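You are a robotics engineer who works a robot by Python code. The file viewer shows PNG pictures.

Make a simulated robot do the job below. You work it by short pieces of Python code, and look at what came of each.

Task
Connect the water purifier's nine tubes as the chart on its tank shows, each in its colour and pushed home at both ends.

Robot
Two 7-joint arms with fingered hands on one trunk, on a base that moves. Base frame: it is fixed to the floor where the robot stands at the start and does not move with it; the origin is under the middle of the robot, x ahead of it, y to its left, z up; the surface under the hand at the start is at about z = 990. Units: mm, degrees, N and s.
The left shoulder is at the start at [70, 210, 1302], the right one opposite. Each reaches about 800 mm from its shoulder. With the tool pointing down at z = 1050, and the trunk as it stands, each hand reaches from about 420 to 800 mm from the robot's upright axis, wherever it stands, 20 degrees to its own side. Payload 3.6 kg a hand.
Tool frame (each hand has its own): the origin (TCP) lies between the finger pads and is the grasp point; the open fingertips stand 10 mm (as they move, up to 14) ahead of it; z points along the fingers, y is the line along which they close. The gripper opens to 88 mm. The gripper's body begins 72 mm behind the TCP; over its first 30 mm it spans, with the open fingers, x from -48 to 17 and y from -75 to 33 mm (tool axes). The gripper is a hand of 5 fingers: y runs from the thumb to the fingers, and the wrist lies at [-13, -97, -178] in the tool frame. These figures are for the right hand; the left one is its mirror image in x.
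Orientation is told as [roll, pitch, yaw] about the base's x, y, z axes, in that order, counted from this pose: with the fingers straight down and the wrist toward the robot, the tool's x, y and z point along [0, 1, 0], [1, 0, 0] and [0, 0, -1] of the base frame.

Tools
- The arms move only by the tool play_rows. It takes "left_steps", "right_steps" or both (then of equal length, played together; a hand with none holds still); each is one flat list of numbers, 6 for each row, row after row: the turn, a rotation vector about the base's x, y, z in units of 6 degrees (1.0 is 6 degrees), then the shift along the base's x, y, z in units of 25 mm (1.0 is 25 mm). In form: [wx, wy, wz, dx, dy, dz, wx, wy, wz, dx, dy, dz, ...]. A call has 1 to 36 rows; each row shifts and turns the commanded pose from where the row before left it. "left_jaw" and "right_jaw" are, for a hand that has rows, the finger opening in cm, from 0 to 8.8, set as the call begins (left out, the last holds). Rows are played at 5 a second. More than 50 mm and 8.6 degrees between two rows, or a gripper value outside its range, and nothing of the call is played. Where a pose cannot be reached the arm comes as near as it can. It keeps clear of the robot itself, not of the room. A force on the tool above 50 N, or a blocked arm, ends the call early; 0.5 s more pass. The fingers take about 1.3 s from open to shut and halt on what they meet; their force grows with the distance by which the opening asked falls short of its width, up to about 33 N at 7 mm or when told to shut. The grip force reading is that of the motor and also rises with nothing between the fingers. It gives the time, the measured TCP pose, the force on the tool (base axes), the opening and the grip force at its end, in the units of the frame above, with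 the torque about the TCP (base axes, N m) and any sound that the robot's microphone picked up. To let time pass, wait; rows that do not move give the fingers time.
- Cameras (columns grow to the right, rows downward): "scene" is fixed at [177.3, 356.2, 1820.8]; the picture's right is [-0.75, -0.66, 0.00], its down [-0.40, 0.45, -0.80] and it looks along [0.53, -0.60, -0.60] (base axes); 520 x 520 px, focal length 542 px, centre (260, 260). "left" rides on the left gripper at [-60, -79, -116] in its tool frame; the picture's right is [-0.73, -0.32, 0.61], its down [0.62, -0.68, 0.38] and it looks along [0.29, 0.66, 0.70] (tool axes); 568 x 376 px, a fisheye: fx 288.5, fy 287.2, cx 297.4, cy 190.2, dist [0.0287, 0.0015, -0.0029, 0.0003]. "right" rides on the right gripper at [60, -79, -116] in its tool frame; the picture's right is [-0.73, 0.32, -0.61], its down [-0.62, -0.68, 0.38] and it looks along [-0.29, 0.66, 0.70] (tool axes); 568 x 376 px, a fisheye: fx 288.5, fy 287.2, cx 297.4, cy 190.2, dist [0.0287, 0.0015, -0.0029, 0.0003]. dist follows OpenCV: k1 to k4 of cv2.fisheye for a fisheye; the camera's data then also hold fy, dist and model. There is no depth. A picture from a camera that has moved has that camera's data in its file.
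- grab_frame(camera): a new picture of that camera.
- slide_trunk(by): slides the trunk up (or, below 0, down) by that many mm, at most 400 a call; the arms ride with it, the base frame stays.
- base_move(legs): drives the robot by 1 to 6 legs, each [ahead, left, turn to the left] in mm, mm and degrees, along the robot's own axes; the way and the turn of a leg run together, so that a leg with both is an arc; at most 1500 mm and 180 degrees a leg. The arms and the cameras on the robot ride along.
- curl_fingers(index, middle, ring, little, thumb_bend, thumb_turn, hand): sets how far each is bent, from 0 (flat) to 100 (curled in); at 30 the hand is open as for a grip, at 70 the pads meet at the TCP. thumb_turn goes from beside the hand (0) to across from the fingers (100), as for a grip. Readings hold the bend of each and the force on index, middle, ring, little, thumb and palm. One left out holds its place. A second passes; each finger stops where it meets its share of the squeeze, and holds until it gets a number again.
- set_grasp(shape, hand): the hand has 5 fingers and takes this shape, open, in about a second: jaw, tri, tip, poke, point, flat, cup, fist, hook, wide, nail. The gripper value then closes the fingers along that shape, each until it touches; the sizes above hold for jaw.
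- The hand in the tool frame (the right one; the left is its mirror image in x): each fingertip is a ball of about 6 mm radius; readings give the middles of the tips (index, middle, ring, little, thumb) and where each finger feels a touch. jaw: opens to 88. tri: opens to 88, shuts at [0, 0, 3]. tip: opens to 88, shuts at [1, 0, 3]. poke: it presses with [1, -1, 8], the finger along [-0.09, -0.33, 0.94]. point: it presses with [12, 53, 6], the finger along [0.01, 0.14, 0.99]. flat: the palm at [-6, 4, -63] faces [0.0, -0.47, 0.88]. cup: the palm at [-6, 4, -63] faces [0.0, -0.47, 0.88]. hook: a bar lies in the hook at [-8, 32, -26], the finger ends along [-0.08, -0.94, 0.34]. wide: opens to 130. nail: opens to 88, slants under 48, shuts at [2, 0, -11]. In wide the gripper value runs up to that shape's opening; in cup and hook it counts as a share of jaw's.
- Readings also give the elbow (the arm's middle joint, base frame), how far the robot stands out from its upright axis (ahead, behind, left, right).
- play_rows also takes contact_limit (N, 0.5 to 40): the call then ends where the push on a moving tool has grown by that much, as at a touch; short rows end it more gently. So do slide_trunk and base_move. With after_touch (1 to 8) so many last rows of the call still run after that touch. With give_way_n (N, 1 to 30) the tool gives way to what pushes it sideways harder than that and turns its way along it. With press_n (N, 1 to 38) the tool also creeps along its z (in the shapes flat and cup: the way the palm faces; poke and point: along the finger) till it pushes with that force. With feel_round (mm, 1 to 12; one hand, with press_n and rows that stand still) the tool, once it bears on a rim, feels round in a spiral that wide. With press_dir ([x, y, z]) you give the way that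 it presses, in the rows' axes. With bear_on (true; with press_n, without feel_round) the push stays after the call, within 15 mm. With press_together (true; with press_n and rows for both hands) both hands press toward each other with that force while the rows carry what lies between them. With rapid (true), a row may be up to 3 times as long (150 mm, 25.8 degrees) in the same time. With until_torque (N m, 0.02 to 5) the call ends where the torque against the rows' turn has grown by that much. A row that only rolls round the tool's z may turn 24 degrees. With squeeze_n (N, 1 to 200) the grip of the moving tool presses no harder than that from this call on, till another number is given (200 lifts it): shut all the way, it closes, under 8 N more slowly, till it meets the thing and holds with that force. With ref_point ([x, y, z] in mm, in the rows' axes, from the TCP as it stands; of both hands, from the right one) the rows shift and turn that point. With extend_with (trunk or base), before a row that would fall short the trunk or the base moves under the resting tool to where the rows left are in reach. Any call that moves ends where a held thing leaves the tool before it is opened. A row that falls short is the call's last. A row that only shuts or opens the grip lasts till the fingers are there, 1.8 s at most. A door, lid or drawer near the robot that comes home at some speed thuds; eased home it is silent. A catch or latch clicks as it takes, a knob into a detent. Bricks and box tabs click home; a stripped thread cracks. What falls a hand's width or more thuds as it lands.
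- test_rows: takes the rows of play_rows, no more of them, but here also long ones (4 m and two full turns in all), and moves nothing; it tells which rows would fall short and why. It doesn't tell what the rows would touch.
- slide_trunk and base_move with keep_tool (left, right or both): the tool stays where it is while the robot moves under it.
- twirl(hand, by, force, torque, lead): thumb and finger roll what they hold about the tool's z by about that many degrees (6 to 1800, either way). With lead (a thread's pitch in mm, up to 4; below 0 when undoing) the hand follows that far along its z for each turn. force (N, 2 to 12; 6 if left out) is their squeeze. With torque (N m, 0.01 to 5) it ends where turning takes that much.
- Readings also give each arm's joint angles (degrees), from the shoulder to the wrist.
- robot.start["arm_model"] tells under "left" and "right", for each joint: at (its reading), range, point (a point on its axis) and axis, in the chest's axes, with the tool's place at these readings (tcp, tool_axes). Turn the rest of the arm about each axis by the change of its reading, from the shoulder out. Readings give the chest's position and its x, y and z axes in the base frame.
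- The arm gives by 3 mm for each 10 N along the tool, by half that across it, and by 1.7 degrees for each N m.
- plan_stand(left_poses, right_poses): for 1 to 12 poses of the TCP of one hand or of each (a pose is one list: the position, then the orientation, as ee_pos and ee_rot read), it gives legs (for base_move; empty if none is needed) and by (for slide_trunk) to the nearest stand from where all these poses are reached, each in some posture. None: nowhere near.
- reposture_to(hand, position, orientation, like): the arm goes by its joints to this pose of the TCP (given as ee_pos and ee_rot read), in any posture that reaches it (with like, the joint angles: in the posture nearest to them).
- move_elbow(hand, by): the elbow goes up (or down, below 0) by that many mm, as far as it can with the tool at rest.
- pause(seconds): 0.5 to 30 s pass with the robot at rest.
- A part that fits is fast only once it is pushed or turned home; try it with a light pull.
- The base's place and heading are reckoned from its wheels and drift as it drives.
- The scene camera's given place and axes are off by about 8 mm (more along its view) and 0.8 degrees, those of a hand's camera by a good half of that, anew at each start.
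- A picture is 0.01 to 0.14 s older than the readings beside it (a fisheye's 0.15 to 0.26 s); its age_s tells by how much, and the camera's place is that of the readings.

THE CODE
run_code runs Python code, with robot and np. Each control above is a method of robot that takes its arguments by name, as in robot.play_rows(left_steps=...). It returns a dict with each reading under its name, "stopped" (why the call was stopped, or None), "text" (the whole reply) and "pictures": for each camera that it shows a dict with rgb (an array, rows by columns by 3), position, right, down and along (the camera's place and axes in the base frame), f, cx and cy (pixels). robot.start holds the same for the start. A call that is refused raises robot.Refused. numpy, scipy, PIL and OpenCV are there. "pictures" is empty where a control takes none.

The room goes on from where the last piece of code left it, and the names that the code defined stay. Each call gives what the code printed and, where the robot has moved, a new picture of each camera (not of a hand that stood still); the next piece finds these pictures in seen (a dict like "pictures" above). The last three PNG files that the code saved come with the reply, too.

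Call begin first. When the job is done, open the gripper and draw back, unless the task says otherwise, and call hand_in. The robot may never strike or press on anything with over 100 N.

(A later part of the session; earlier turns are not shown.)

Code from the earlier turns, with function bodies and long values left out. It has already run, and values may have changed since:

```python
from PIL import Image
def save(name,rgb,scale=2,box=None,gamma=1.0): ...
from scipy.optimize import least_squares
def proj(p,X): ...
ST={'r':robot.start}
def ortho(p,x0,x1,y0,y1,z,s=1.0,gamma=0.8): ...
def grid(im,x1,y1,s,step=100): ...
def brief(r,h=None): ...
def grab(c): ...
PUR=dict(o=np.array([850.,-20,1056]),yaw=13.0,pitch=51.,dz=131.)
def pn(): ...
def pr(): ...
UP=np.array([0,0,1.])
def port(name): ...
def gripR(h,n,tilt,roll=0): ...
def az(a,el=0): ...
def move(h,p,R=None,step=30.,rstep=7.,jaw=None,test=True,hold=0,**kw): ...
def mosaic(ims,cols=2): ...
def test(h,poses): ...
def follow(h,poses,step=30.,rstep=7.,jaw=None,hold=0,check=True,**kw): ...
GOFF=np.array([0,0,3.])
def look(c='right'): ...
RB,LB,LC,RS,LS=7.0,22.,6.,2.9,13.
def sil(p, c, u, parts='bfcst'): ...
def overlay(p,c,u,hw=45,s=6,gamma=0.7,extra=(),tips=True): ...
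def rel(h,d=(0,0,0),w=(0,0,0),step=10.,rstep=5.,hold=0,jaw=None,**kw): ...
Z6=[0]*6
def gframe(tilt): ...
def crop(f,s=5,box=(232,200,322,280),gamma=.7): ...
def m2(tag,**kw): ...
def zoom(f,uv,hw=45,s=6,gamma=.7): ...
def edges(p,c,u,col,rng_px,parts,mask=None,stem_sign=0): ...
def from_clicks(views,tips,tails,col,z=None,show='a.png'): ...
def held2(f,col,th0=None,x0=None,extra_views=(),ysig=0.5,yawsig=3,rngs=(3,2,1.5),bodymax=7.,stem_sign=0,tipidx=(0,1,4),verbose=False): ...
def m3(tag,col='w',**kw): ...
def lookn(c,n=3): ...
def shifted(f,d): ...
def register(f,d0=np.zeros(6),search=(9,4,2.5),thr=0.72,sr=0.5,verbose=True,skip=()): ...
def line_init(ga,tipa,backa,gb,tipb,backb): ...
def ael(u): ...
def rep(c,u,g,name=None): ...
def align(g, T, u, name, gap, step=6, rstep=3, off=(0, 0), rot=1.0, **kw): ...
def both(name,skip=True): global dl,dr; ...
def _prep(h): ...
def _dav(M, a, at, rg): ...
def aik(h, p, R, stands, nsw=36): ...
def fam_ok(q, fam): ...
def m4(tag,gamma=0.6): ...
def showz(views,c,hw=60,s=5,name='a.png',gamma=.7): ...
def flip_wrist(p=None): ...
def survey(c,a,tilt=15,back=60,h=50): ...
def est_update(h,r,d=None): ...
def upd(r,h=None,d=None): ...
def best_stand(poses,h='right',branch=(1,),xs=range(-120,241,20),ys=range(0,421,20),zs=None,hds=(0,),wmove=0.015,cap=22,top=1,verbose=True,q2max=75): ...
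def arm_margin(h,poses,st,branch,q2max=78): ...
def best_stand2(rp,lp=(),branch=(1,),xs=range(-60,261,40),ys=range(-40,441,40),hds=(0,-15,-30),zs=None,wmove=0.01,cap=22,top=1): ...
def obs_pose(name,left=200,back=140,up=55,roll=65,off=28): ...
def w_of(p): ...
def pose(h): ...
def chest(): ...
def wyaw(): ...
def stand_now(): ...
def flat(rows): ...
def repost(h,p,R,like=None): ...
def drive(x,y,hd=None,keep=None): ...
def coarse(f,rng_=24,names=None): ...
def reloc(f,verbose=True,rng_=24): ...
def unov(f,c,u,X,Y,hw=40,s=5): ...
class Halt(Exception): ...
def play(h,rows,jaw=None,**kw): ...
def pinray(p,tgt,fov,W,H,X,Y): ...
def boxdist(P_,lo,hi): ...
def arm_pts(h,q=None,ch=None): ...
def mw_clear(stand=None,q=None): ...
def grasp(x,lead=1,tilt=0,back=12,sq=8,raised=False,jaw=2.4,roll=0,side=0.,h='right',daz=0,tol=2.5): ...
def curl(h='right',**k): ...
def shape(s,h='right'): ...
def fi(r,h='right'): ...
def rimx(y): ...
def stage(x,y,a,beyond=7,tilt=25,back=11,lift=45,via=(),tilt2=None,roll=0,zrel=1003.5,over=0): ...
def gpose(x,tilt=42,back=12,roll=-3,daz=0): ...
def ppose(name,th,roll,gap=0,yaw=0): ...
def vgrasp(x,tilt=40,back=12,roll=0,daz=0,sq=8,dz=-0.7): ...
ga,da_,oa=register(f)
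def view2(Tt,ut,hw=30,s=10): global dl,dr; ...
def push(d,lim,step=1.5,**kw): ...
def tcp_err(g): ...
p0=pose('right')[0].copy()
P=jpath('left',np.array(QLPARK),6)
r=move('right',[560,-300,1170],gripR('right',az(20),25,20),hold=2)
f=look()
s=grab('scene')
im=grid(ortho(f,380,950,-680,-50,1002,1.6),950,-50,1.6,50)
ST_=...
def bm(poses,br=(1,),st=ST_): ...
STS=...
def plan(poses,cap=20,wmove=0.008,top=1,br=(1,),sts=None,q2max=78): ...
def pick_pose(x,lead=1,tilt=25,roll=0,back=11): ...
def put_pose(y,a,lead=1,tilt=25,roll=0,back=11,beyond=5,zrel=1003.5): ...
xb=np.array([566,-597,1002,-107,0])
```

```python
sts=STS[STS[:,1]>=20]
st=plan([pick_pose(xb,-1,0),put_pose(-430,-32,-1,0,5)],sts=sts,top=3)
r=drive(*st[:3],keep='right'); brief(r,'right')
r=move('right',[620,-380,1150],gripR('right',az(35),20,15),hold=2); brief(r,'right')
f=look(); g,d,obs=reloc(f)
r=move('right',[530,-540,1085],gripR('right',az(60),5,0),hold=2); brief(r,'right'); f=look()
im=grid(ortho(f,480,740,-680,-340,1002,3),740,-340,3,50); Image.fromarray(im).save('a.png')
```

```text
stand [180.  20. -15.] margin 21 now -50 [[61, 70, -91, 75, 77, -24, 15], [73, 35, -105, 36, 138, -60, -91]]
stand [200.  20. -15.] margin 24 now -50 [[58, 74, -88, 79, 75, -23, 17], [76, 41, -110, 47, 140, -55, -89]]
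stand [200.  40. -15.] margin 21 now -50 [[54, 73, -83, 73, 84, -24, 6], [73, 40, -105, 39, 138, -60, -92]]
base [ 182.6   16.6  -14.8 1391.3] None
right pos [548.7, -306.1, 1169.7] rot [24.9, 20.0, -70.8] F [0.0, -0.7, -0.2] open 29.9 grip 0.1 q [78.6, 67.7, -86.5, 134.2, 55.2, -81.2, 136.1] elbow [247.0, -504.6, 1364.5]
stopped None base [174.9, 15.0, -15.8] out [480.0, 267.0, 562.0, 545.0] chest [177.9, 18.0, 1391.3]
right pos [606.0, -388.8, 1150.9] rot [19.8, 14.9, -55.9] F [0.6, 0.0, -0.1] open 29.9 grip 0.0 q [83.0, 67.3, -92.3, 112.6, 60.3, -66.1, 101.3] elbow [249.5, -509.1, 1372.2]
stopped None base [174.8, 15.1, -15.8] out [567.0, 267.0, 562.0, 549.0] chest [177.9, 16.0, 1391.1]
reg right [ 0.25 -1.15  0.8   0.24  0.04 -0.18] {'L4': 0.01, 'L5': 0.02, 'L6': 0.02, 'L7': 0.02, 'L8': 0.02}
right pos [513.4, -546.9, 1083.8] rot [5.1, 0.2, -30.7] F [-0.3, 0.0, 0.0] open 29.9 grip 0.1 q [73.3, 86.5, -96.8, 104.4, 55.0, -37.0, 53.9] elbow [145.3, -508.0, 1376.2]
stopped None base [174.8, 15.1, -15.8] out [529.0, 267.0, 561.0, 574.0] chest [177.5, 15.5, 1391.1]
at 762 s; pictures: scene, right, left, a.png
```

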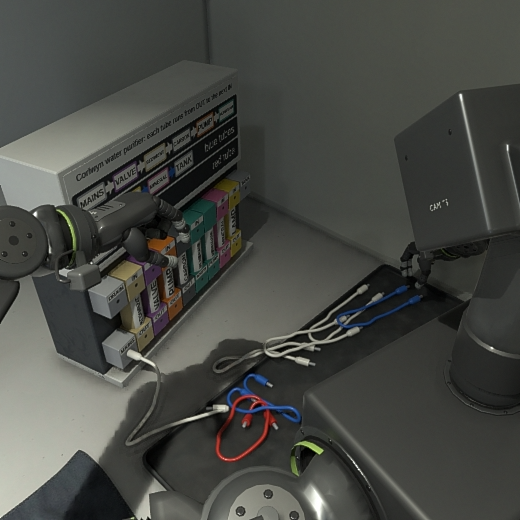

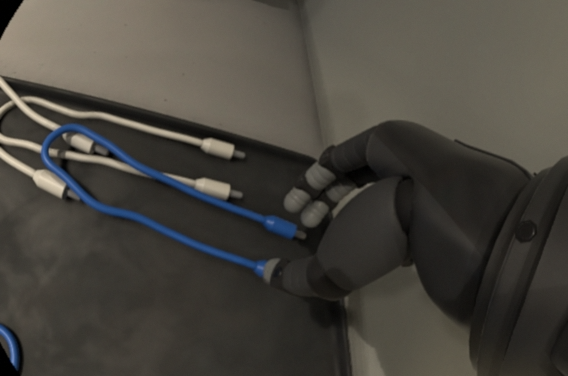

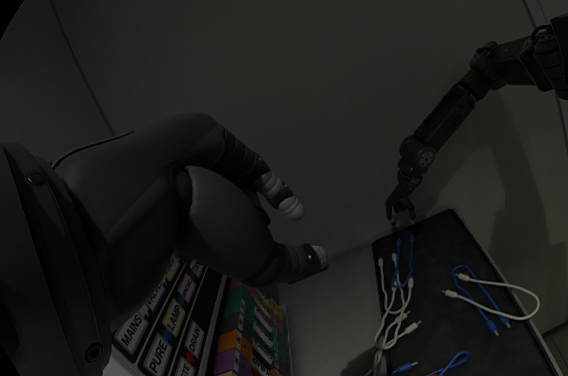

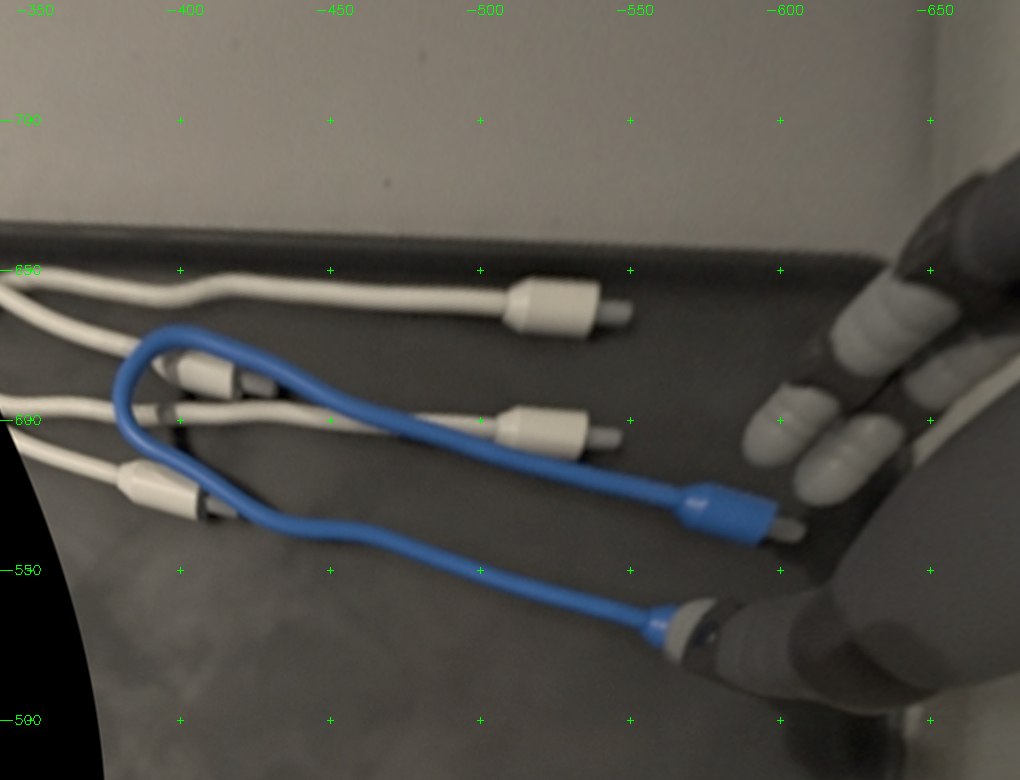

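```python
def oc(f,X,z=1002): return proj(f,[X[0],X[1],z])[0]
x=from_clicks([f],[oc(f,(563,-608))],[oc(f,(572,-566))],'b',z=1002,show='b.png')
def carry(x,put,lead=1,tilt=25,roll=0,back=11,lift=45,via=(),sq=8,step=25,raised=False):
    p1,R1=pick_pose(x,lead,tilt,roll,back); p2,R2=put
    path=[(p1+UP*lift,R1)]+list(via)+[(p2+UP*lift,R2),(p2+UP*8,R2)]
    if not test('right',[(p1+UP*25,R1),(p1,R1)]+path+[(p2,R2)]): raise RuntimeError('unreachable')
    if ST['r']['right_shape']!='tip': play('right',[Z6],squeeze_n=200); shape('tip'); play('right',[Z6]*3,jaw=2.4)
    r=grasp(x,lead=lead,tilt=tilt,back=back,roll=roll,sq=sq)
    r=follow('right',path,step=step,rstep=8,check=False)
    r=move('right',p2,R2,step=3,contact_limit=3,test=False); fi(r)
    r=play('right',[Z6]*3,jaw=2.4,squeeze_n=200)
    r=rel('right',(0,0,28),step=8); return r
def surv(c,a,tilt=15,back=50,h=45,hw=50):
    V=survey(c,a,tilt=tilt,back=back,h=h); showz(V,c,hw=hw,s=600//(2*hw)); return V
put=put_pose(-430,-32,-1,-5,5)
r=carry(x,put,lead=-1,tilt=-12)
c0=put[0]+put[1]@GOFF
V=surv(c0,125,tilt=0); brief(ST['r'],'right')
```

```text
len 43.0 plug [ 565.7 -593.7 1002.  -105.8    0.1] [47] 0.17
touch z 1004.9 want 1004.9 None
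pos [552.3, -589.8, 1004.7] rot [-11.8, -0.1, -16.6] F [-0.43, -1.05, 2.98] M [-0.04, 0.03, 0.0] open 10.1 grip 8.2 ff [8.8, 0.1, 0.0, 0.0, 7.8, 0.0] tips [[0.0, 10.9, 2.8], [-6.9, -2.5, -48.5], [0.3, -9.4, 2.0]] stop None [('right_touch', [[0.6, 9.6, 5.1], None, None, None, [-0.2, -6.0, 3.7]])]
t 776.8 bend [65.0, 100.0, 100.0, 100.0, 67.0, 100.0] ff [7.8, 0.0, 0.0, 0.0, 7.8, 0.0] tips [[0.0, 10.9, 2.8], [-6.9, -2.5, -48.5], [-0.2, -10.3, 3.3]] F [-0.6, 1.4, 1.0] [[1.3, 7.8, 4.9], None, None, None, [0.1, -6.5, 2.5]] None
TEST: right hand would fall short: row 4 (row 4: the arm is stretched; short by 9.0 mm and 3.0 degrees; the last pose is in reach with the trunk moved by -50.0 mm; with extend_with the robot looks for a place from which the rows are in reach)
right fingertips at the last pose, as now bent (base frame): [[733.0, -445.0, 1049.0], [736.0, -452.0, 1097.0], [746.0, -462.0, 1104.0], [753.0, -468.0, 1109.0], [708.0, -468.0, 1064.0]]
Traceback (most recent call last):
  File "code140", line 18, in <module>
    V=surv(c0,125,tilt=0); brief(ST['r'],'right')
  File "code140", line 14, in surv
    V=survey(c,a,tilt=tilt,back=back,h=h); showz(V,c,hw=hw,s=600//(2*hw)); return V
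  File "code73", line 5, in survey
    move('right',np.array(c,float)+d,gripR('right',az(a+da),tilt,ro),hold=2); out.append(look())
    ~~~~^^^^^^^^^^^^^^^^^^^^^^^^^^^^^^^^^^^^^^^^^^^^^^^^^^^^^^^^^^^^^^^^^^^^
  File "code11", line 21, in move
    if not test_ok(t): print('TEST:',t['text']); raise RuntimeError('not reachable')
                                                 ^^^^^^^^^^^^^^^^^^^^^^^^^^^^^^^^^^^
RuntimeError: not reachable
at 780 s; pictures: scene, right, b.png
```

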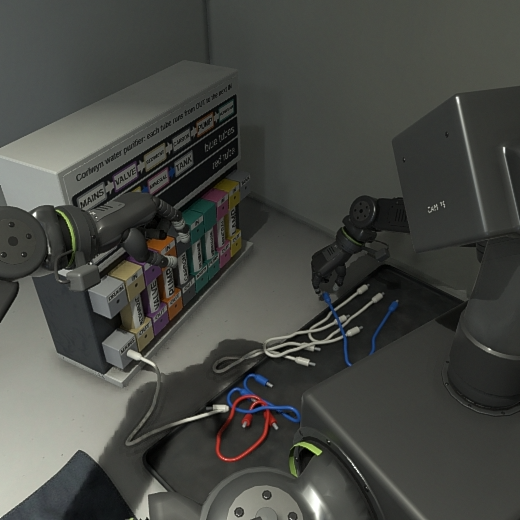

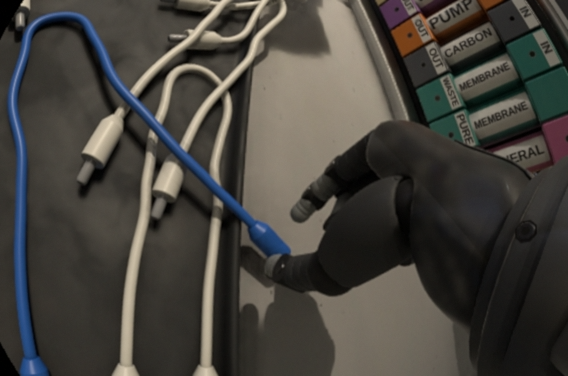

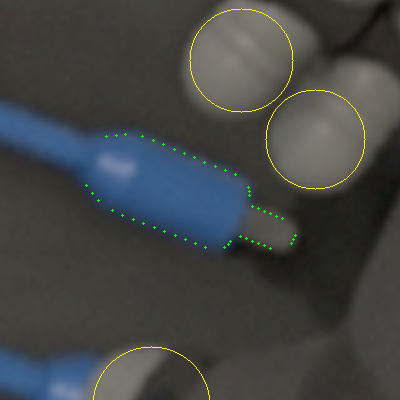

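```python
r=move('right',pose('right')[0]+[-5,-25,15],gripR('right',az(120),0,5),hold=2); f=look()
im=grid(ortho(f,600,760,-520,-360,1003,5),760,-360,5,20); Image.fromarray(im).save('a.png')
```

```text
at 781 s; pictures: scene, right, a.png
```

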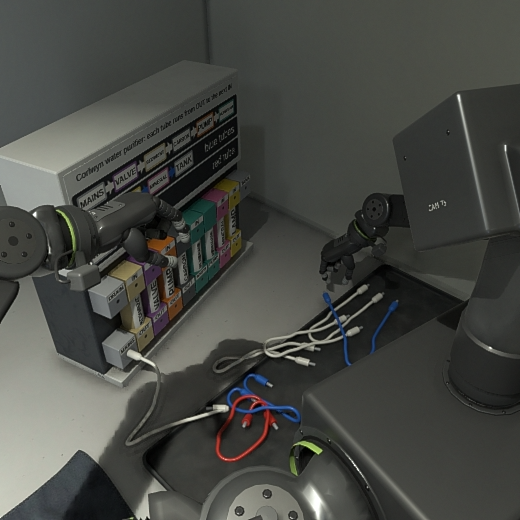

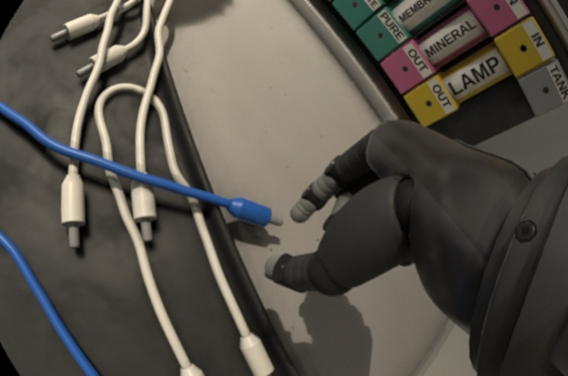

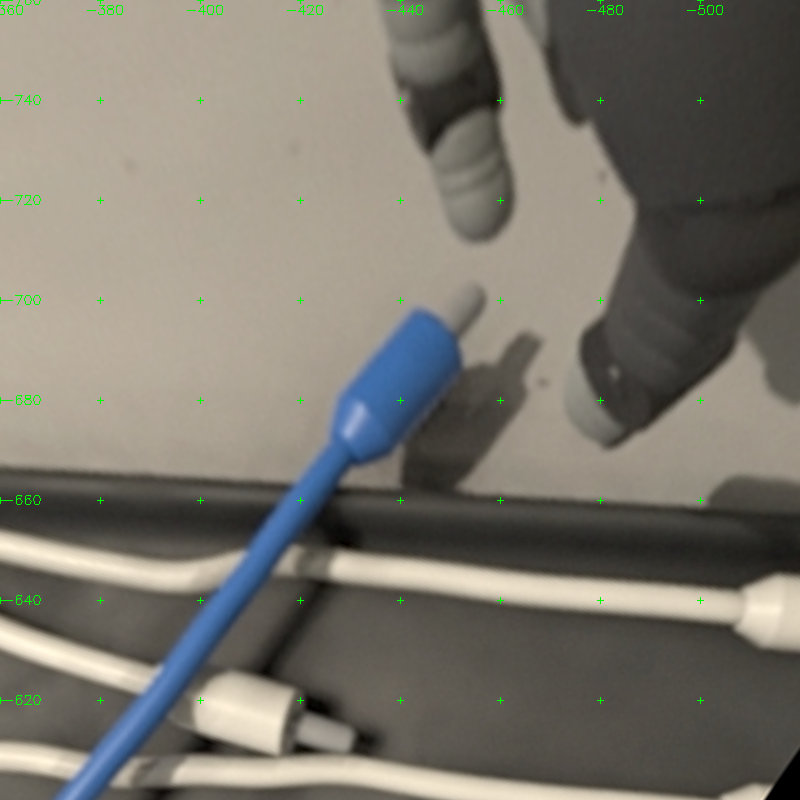

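```python
x=np.array([693,-448,1005,-40,-8.])
st=plan([gpose(x,36,12,3,4)]+[ppose('L8',57,8,g,3) for g in (40,0)],top=3)
r=move('right',[640,-380,1120],gripR('right',az(40),15,10),hold=1)
r=drive(*st[:3],keep='right'); brief(r,'right')
r=move('right',[690,-380,1110],gripR('right',az(10),25,15),hold=2)
f=look(); g,d,obs=reloc(f)
c0=x[:3]-10*az(x[3]); V=surv(c0,-30,tilt=22)
```

```text
stand [240. 180.   0.] margin 8 now -50 [[53, 71, -84, 77, 41, -73, 162], [47, 44, -38, 32, 37, -17, 100]]
stand [180. 160.  15.] margin 8 now -50 [[3, 77, -31, 74, 39, -73, 159], [44, 50, -23, 18, 55, -13, 76]]
stand [220. 160.   0.] margin 6 now -50 [[59, 68, -91, 76, 42, -75, 164], [51, 40, -41, 27, 34, -16, 102]]
base [ 236.   181.6   -0.9 1387.8] None
right pos [619.6, -395.2, 1118.7] rot [14.8, 10.2, -51.6] F [-1.1, 0.2, -0.4] open 24.4 grip 0.0 q [90.7, 102.5, -105.8, 101.2, 70.4, -48.9, 63.3] elbow [248.7, -339.3, 1382.8]
stopped None base [229.6, 179.3, -1.7] out [458.0, 267.0, 560.0, 630.0] chest [235.0, 176.9, 1387.8]
reg right [ 4.84  6.91 -0.11 -0.2  -0.05  0.47] {'L5': 0.03, 'L6': 0.03, 'L7': 0.03, 'L8': 0.02}
at 794 s; pictures: scene, right, left, a.png
```

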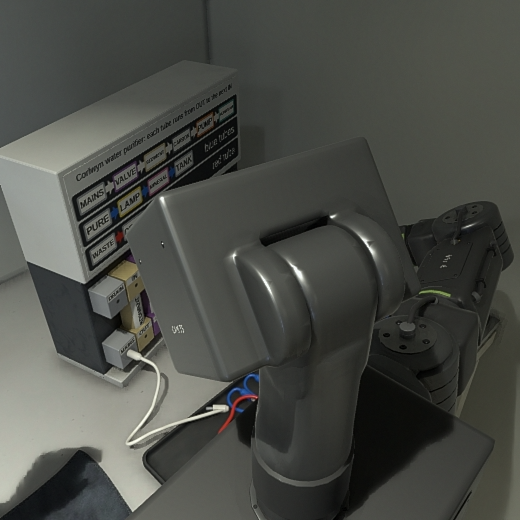

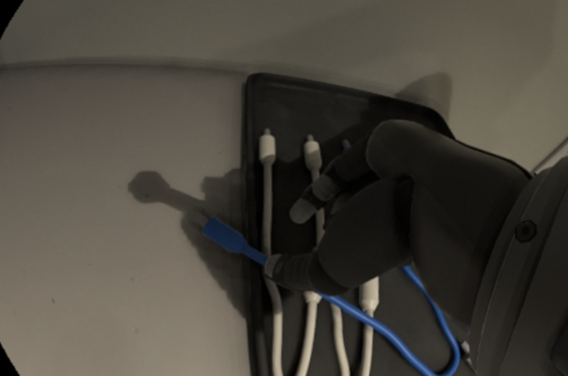

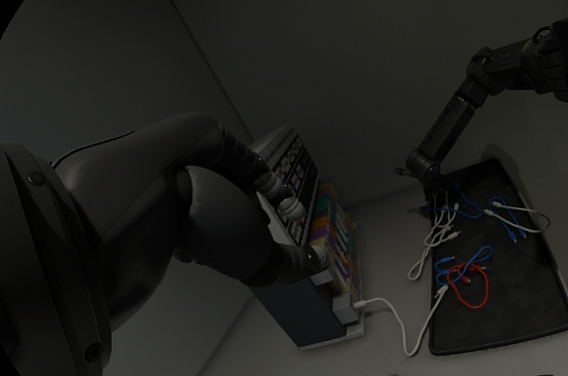

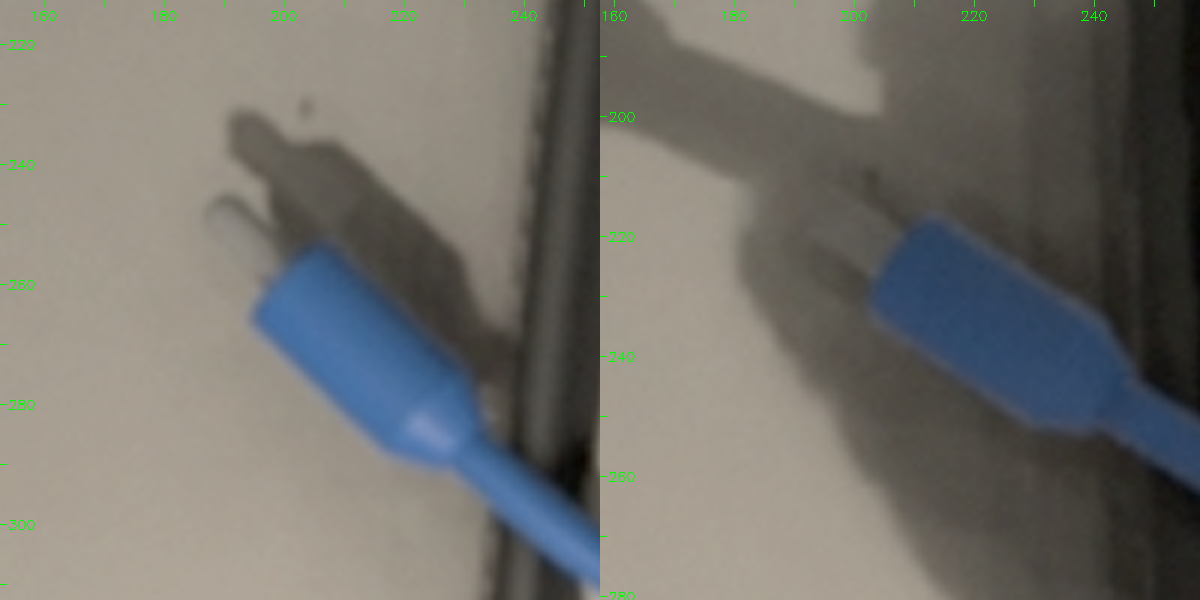

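```python
x=from_clicks(V,[(188.5,246.5),(194,216)],[(230.5,287),(243.5,247.5)],'b')
u=az(x[3],x[4]); print('tail',x[:3]-28*u,'mid',x[:3]-11*u,'tip',x[:3]+13*u)
for tilt,ro,da in ((38,0,0),(38,0,5),(36,3,6),(34,3,8)):
    p,R=gpose(x,tilt,12.5,ro,da); print(tilt,ro,da,test('right',[(p+UP*25,R),(p,R),(p+UP*25,R),ppose('L8',50,8,40,3),ppose('L8',58,8,0,3)]))
```

```text
len 40.8 plug [ 685.8 -443.9 1010.8  -38.9   -3.3] [42, 42] 0.32
tail [ 664.1  -426.33 1012.43] mid [ 677.3  -437.   1011.45] tip [ 695.94 -452.05 1010.06]
38 0 0 True
38 0 5 True
36 3 6 True
34 3 8 True
at 794 s; pictures: scene, a.png
```

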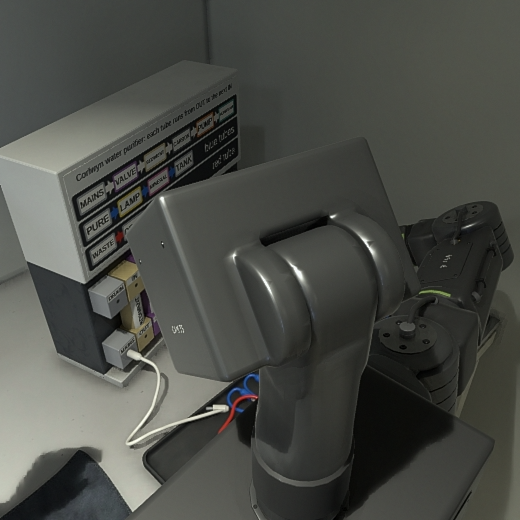

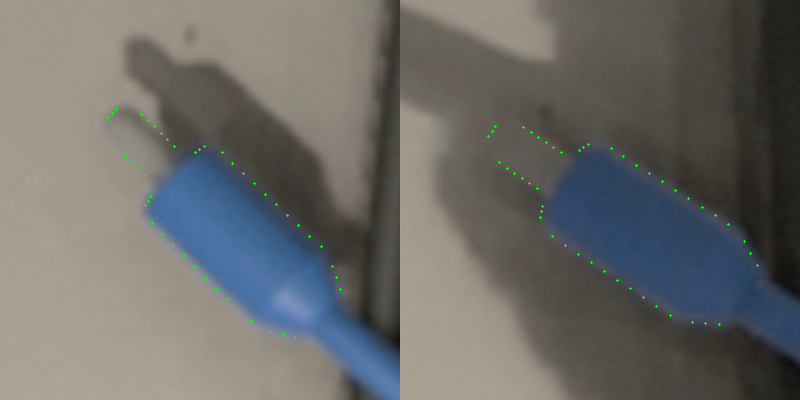

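```python
def nudge(x,d,da=0,tilt=28,back=9,roll=3,daz=0,dz=0):
    if ST['r']['right_shape']!='tip': play('right',[Z6],squeeze_n=200); shape('tip'); play('right',[Z6]*3,jaw=2.4)
    r=grasp(x,tilt=tilt,back=back,raised=True,roll=roll,sq=6,daz=daz)
    r=rel('right',np.array(d,float)+UP*2,(0,0,da),step=5,rstep=4); r=rel('right',UP*(dz-2),step=3,hold=1)
    r=play('right',[Z6]*3,jaw=2.4,squeeze_n=200); r=rel('right',(0,0,28),step=8)
nudge(x,(12,2,0),10,daz=4,dz=-2)
c0=x[:3]-10*az(x[3])+[12,2,-3]; V=surv(c0,-25,tilt=22)
```

```text
pos [656.2, -453.8, 1013.0] rot [24.3, 2.8, -126.0] F [0.02, -0.04, 0.11] M [0.0, -0.02, -0.02] open 9.7 grip 6.3 ff [5.5, 0.0, 0.1, 0.0, 5.5, 0.0] tips [[0.6, 11.2, 4.3], [-7.2, -1.7, -48.7], [0.6, -9.9, 2.4]] stop None [('right_touch', [[1.4, 9.0, 4.3], None, None, None, [0.0, -5.4, 3.7]])]
at 807 s; pictures: scene, right, a.png
```

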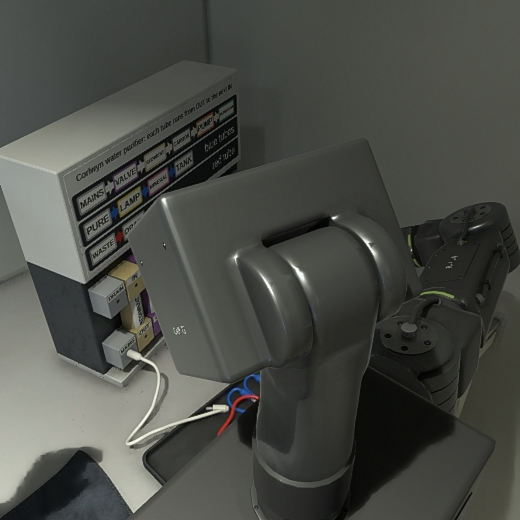

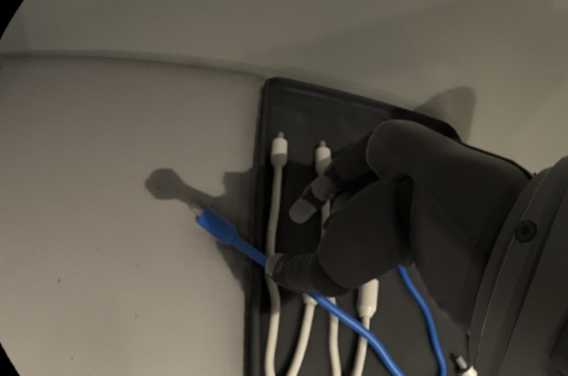

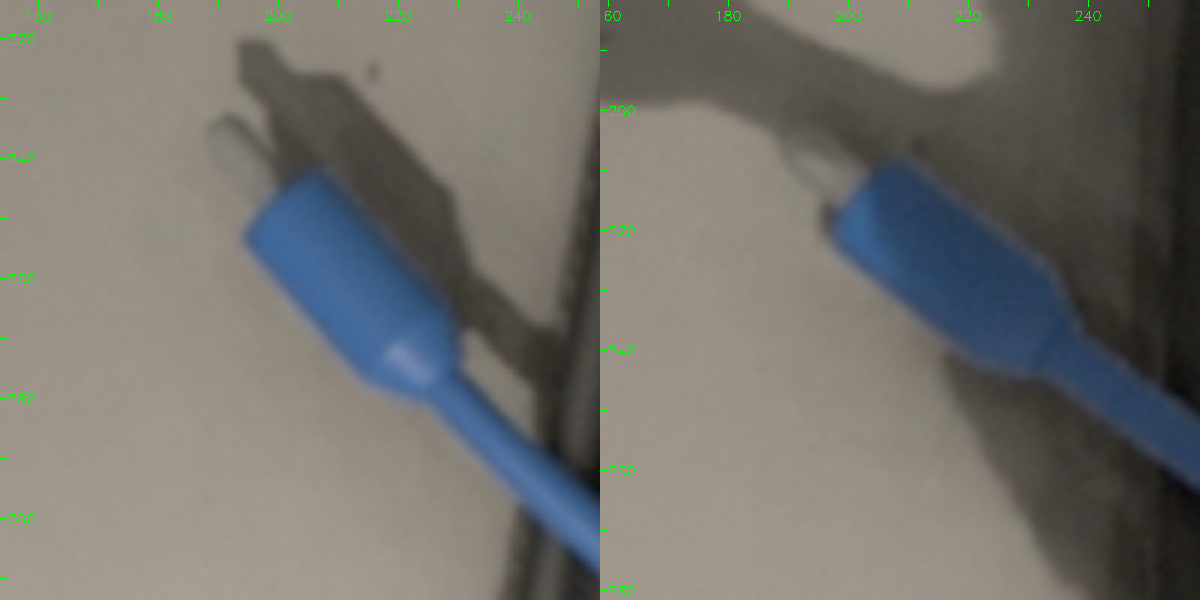

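```python
x=from_clicks(V,[(190,234.5),(190,205)],[(227,278),(236,241.5)],'b',show='b.png')
u=az(x[3],x[4]); print('tail',x[:3]-28*u,'mid',x[:3]-11*u)
def fi(r,h='right'):
    print('t',r['time'],'open',r[h+'_opening'],'ff',[r[h+'_finger forces'][i] for i in (0,1,4)],'tips',[r[h+'_fingertips'][i] for i in (0,1,4)],'F',r.get(h+'_mean force',r[h+'_wrist_force']),'touch',[t for t in (r.get(h+'_touch') or []) if t],(r['stopped'] or '')[:25])
def vgrasp(x,tilt=40,back=12.5,roll=0,daz=0,sq=8,dz=-0.7,jaw=0.6,tol=3.5):
    p,R=gpose(x,tilt,back,roll,daz)
    if not test('right',[(p+UP*25,R),(p,R)]): raise RuntimeError('pick not reachable')
    if ST['r']['right_shape']!='tri': play('right',[Z6],squeeze_n=200); shape('tri')
    r=follow('right',[(p+UP*26,R)],hold=2,jaw=2.4,check=False); r=move('right',p+UP*12,R,hold=1,test=False)
    r=move('right',p+UP*dz,R,step=2,contact_limit=2.0,test=False); print('z-want',round(pose('right')[0][2]-p[2],1)); fi(r)
    if pose('right')[0][2]-p[2]>tol: raise Halt('touched too high')
    f0=look()
    r=play('right',[Z6]*7,jaw=jaw,squeeze_n=sq); fi(r); return f0
fs=[vgrasp(x,38,12.5,0,2,dz=0),look()]
r=rel('right',(8,-3,20),step=7,hold=1); fi(r); fs.append(look())
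for k in range(3):
    r=upd(robot.pause(seconds=3)); fi(r); fs.append(look())
Image.fromarray(mosaic([crop(g,4,(230,190,330,280)) for g in fs],3)).save('a.png')
```

```text
len 41.7 plug [ 694.4 -446.9 1009.1  -38.7   -3.3] [42, 43] 0.3
tail [ 672.55 -429.45 1010.75] mid [ 685.79 -440.05 1009.77]
z-want 0.8
t 812.9 open 24.7 ff [0.1, 1.3, 0.0] tips [[6.9, 16.8, 3.3], [-6.7, 17.4, 3.5], [0.3, -19.2, 1.6]] F [0.1, -0.3, 1.4] touch [[-12.0, 29.4, -1.2]] stopped in row 6 (right h
t 815.3 open 9.3 ff [1.8, 3.4, 4.8] tips [[6.4, 9.4, 2.6], [-7.4, 10.7, 2.6], [0.8, -10.7, 1.7]] F [-0.1, 0.0, 0.22] touch [[4.4, 7.4, 4.8], [-7.1, 7.0, 3.4], [0.5, -5.1, 3.0]] 
t 816.7 open 9.2 ff [1.9, 3.2, 4.9] tips [[6.4, 9.4, 2.6], [-7.4, 10.7, 2.6], [0.9, -10.5, 2.5]] F [0.2, 0.4, 0.5] touch [[6.3, 5.9, 5.1], [-7.1, 7.4, 2.7], [0.3, -6.8, 2.8]] 
t 819.7 open 9.4 ff [1.5, 4.0, 5.2] tips [[6.4, 9.4, 2.6], [-6.5, 9.7, 2.8], [-0.6, -10.8, 2.3]] F [0.02, -0.05, -0.27] touch [[4.9, 6.4, 5.4], [-5.9, 5.4, 4.0], [-1.3, -6.3, 2.7]] 
t 822.7 open 8.0 ff [1.8, 4.0, 5.4] tips [[6.4, 9.4, 2.6], [-6.5, 9.7, 2.8], [-0.2, -11.2, 3.4]] F [-0.22, -0.05, -0.32] touch [[4.8, 6.6, 5.2], [-5.9, 6.2, 2.6], [0.5, -7.2, 4.5]] 
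t 825.7 open 8.7 ff [2.1, 3.7, 4.9] tips [[6.4, 9.4, 2.6], [-6.7, 11.4, 3.1], [1.5, -11.4, 1.5]] F [-0.1, 0.04, -0.32] touch [[4.1, 7.6, 4.8], [-6.0, 7.4, 3.2], [0.2, -6.4, 3.1]]
at 826 s; pictures: scene, right, b.png, a.png
```

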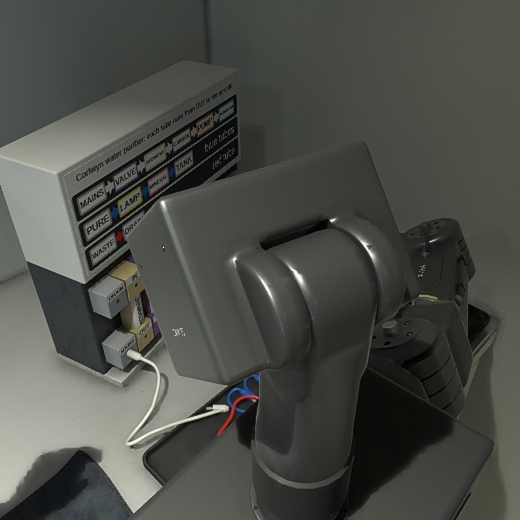

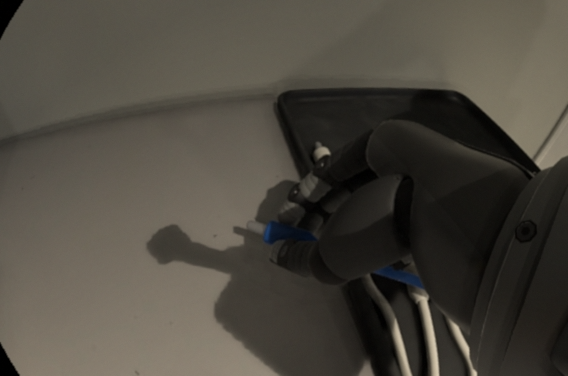

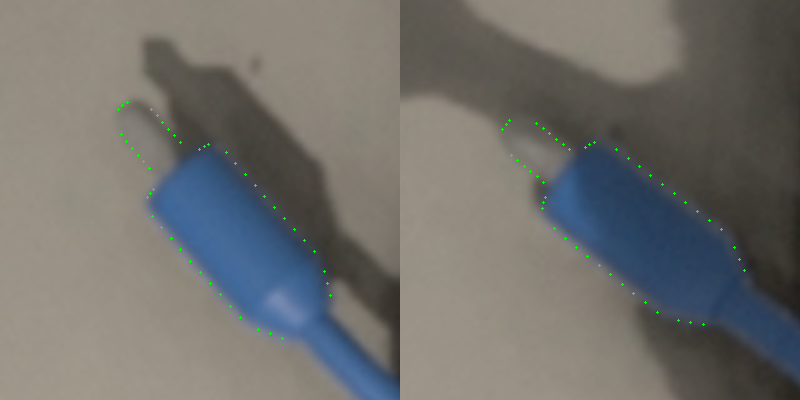

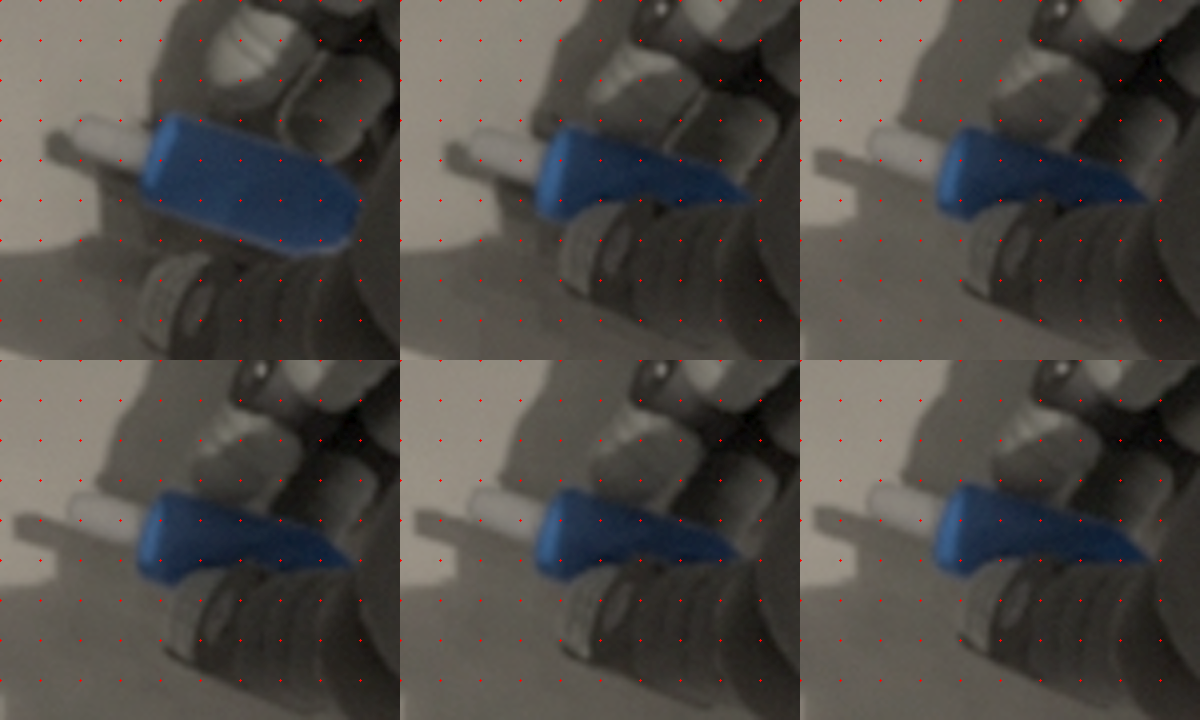

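```python
def gof(th): return gframe(th)
print(gframe(40))
p,R=ppose('L8',42,8,13+22,0); p1=pose('right')[0]
r=follow('right',[(p1+[30,0,25],gripR('right',az(-25),38,3)),(p-40*pn(),R),(p,R)],step=14,rstep=4,hold=2); fi(r); brief(r,'right')
dr=np.zeros(6)
def vw(name,hw=36,s=11,n=2,c=(262,232),search=(6,3,2.5),skip=(),gamma=.65,name2='a.png'):
    global dr
    f=lookn('right',n); g,d,obs=register(f,dr*[1,1,1,0,0,0],search=search,skip=skip)
    if len(obs)>=2: dr=d
    Image.fromarray(zoom(g,c,hw,s,gamma)).save(name2); print('hole px',proj(g,port(name))[0].round(1)); return g
g=vw('L8',c=(245,228),hw=45,s=10)
```

```text
(array([0.77, 0.  , 0.64]), array([0., 1., 0.]), array([ 0.64,  0.  , -0.77]))
t 829.8 open 8.8 ff [2.3, 5.9, 7.2] tips [[7.2, 9.0, 2.9], [-6.7, 9.5, 3.0], [-0.5, -10.1, 2.0]] F [0.11, -0.6, -0.48] touch [[4.5, 6.2, 5.0], [-6.6, 7.4, 3.5], [-1.1, -6.1, 3.0]] 
right pos [858.1, -436.7, 1060.3] rot [42.3, 8.3, -78.1] F [-0.8, -0.3, -0.8] open 8.8 grip 7.6 q [67.7, 57.8, -94.0, 43.9, 67.8, -21.5, 103.1] elbow [464.1, -282.4, 1312.6]
stopped None base [229.6, 179.2, -1.7] out [659.0, 267.0, 561.0, 654.0] chest [236.5, 176.4, 1386.6]
reg right [ 0.64 -0.06 -1.04 -0.15 -0.03  0.39] {'L7': 0.03, 'L8': 0.03}
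hole px [217.8 216.2]
at 830 s; pictures: scene, right, a.png
```

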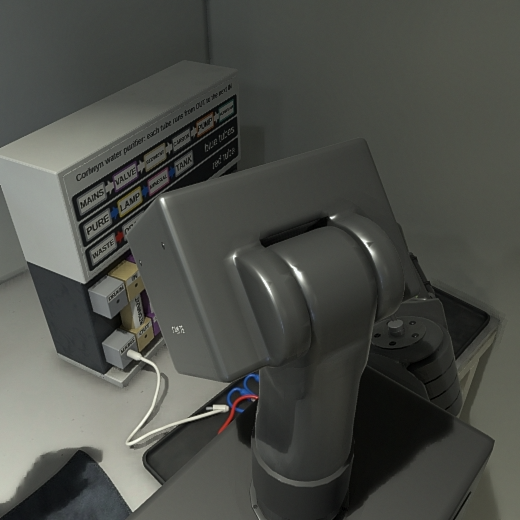

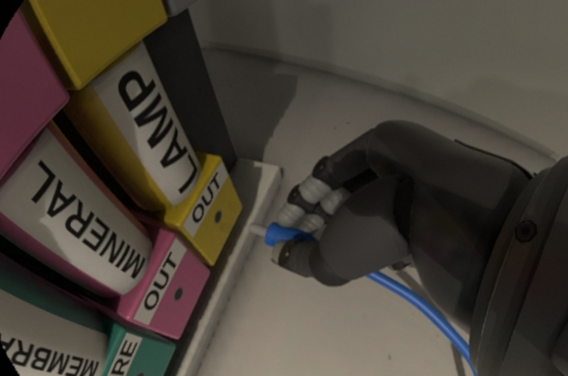

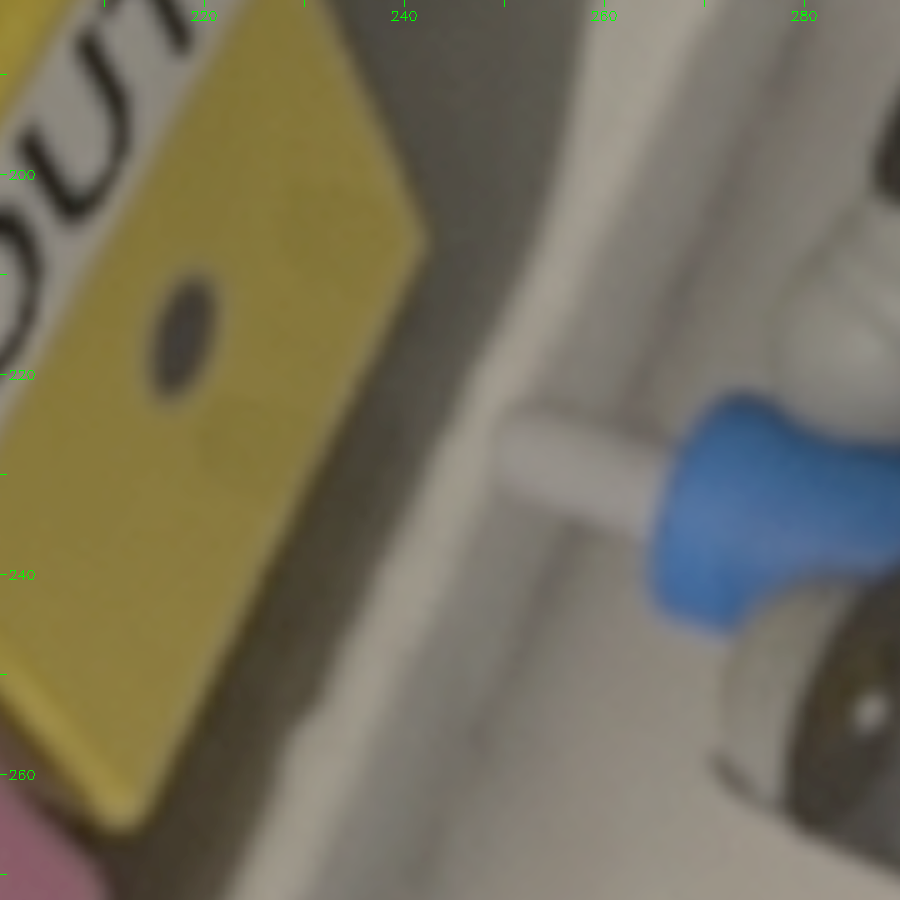

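```python
HP={}
def hp_pose(z):
    a,y,v=gframe(z[3]); u=a*np.cos(np.radians(z[4]))+y*np.sin(np.radians(z[4]))
    return GOFF+z[1]*y+z[2]*v+z[0]*u,u
def hp_px(g,c,u):
    S=c+(LS-RS)*u; uvS=proj(g,S)[0]; d=proj(g,S+0.5*u)[0]-uvS; d/=np.linalg.norm(d)
    v=S-g['position']; v/=np.linalg.norm(v); e=u-v*(u@v); e/=np.linalg.norm(e); apex=proj(g,S+RS*e)[0]
    v=c-g['position']; v/=np.linalg.norm(v); t=v-u*(u@v); t/=np.linalg.norm(t)
    base=proj(g,c-RB*t if u@v>0 else c-RS*t)[0]
    return apex,base
def hp(g,tip,base,col,th0,name=None,touch=False,prior=(1.0,-1.5,0.),sig=(1.0,1.5,8,4),show=True):
    p,R=g['tcp']; W=lambda z:(lambda c,u:(p+R@c,R@u))(*hp_pose(z))
    z=np.array([12.5,prior[0],prior[1],th0,prior[2]],float); E=[]
    def res(z):
        c,u=W(z); a,b=hp_px(g,c,u); o=[]
        if tip is not None: o+=list((a-tip)/0.4)
        if base is not None: o+=list((b-base)/0.45)
        o+=[(z[1]-prior[0])/sig[0],(z[2]-prior[1])/sig[1],(z[3]-th0)/sig[2],(z[4]-prior[2])/sig[3],(z[0]-12.5)/5]
        if E: uv=proj(g,sil(g,c,u,'bf')[0]); o+=[w*(uv[i]-m)@n/0.7 for i,m,n,w in E]
        if touch: o.append(((c+(LS-RS)*u-port(name))@pn()+RS)/0.3)
        return np.array(o)
    s=least_squares(res,z); z=s.x
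    if col in 'br':
        for rp in (2.5,1.5):
            c,u=W(z); X=sil(g,c,u,'bf')[0]; ax=(X-c)@u
            th=p+R@g['tips'][4]; cc=proj(g,th)[0]; rr=8.3*g['f']/np.linalg.norm(th-g['position'])
            E=[e for e in edges(g,c,u,col,rp,'bf',lambda uv,k:np.linalg.norm(uv-cc)<rr) if ax[e[0]]>-4]
            s=least_squares(res,z,loss='soft_l1'); z=s.x
    c,u=W(z); HP.update(z=z,Tt=R.T@(c+LS*u-p),ut=R.T@u); T=c+LS*u
    a,b=hp_px(g,c,u); print('front,ey,ev,th,yaw',z.round(1),'cost',round(s.cost,1),'nE',len(E),'apex',a.round(1),'base',b.round(1))
    if name: d=T-port(name); print('tip rel port (n,r,up):',np.round([d@pn(),d@pr(),d[2]],2),'axis az/el err',np.round(np.array(ael(u))-[PUR['yaw'],0],1))
    if show: Image.fromarray(overlay(g,c,u,hw=36,s=8,tips=False)).save('b.png')
    return T,u
T,u=hp(g,(248.3,227.0),(265.3,232.3),'b',40,'L8')
print('--- check against the first plug (stereo: theta 55, yaw -5.2, tip -25.5 2.9 -7.5)'); keep=dict(HP)
hp(ga,(253.2,235.3),(268.6,235.9),'w',50,'L0',show=False); HP.update(keep)
```

```text
front,ey,ev,th,yaw [13.4  0.2 -3.8 40.4  1.1] cost 3.0 nE 9 apex [248.3 227.1] base [265.8 232.4]
tip rel port (n,r,up): [-19.01   0.51  -4.27] axis az/el err [-0.9  1.7]
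--- check against the first plug (stereo: theta 55, yaw -5.2, tip -25.5 2.9 -7.5)
front,ey,ev,th,yaw [11.3  0.8 -1.8 55.6 -4.2] cost 0.9 nE 0 apex [253.2 235.2] base [268.5 236. ]
tip rel port (n,r,up): [-25.77   1.89  -5.64] axis az/el err [-0.6 -8.9]
at 830 s; pictures: b.png
```

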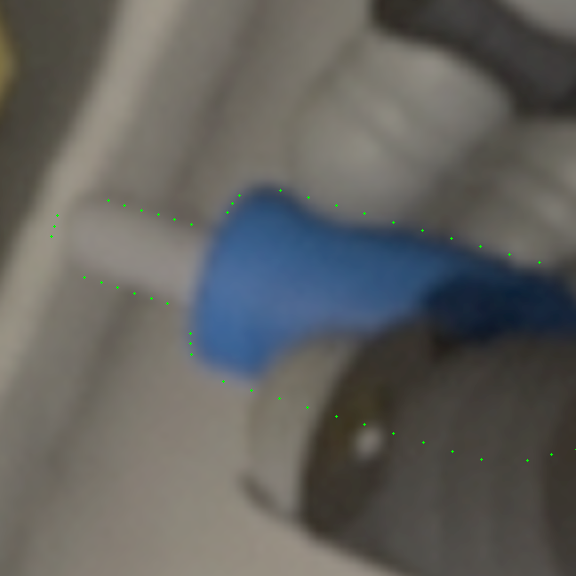

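```python
hp.__defaults__=(None,False,(1.3,-3.0,0.),(1.0,1.5,8,4),True)
T,u=hp(g,(248.3,227.0),(265.3,232.3),'b',40,'L8',show=False)
def probe(g,T,u,name,gap=4,lim=2.5,depth=8,rot=0.8,off=(0,0)):
    global p0
    r=align(g,T,u,name,gap,step=5,rstep=2.5,rot=rot,off=off); p0=pose('right')[0]+gap*pn(); f0=look()
    r=push(gap+depth,lim,step=1.0); fi(r)
    g=vw(name,c=(262,232),hw=30,s=10,skip=(name,))
    Image.fromarray(mosaic([zoom(f0,(262,232),30,10,.65),zoom(g,(262,232),30,10,.65)],2)).save('a.png'); return g
g=probe(g,T,u,'L8')
```

```text
front,ey,ev,th,yaw [13.7  0.6 -4.6 40.2  1.1] cost 2.4 nE 9 apex [248.4 227.1] base [265.8 232.4]
tip rel port (n,r,up): [-18.65   0.87  -5.03] axis az/el err [-0.9  2. ]
adv 6.3 F(n,r,z) [-0.8 -0.2 -0.3] ff [2.0, 5.6, 0.1, 0.1, 7.1, 0.0] stop 
t 837.2 open 9.0 ff [2.0, 5.6, 7.1] tips [[6.6, 8.2, 3.8], [-6.7, 9.5, 3.0], [-0.7, -11.0, 2.1]] F [-0.8, 0.0, -0.3] touch [[5.0, 5.0, 4.9], [-6.7, 6.9, 3.1], [-2.5, -7.7, 4.1]] stopped in row 12 (right 
register: too few 1
hole px [257.5 232. ]
at 837 s; pictures: scene, right, a.png
```

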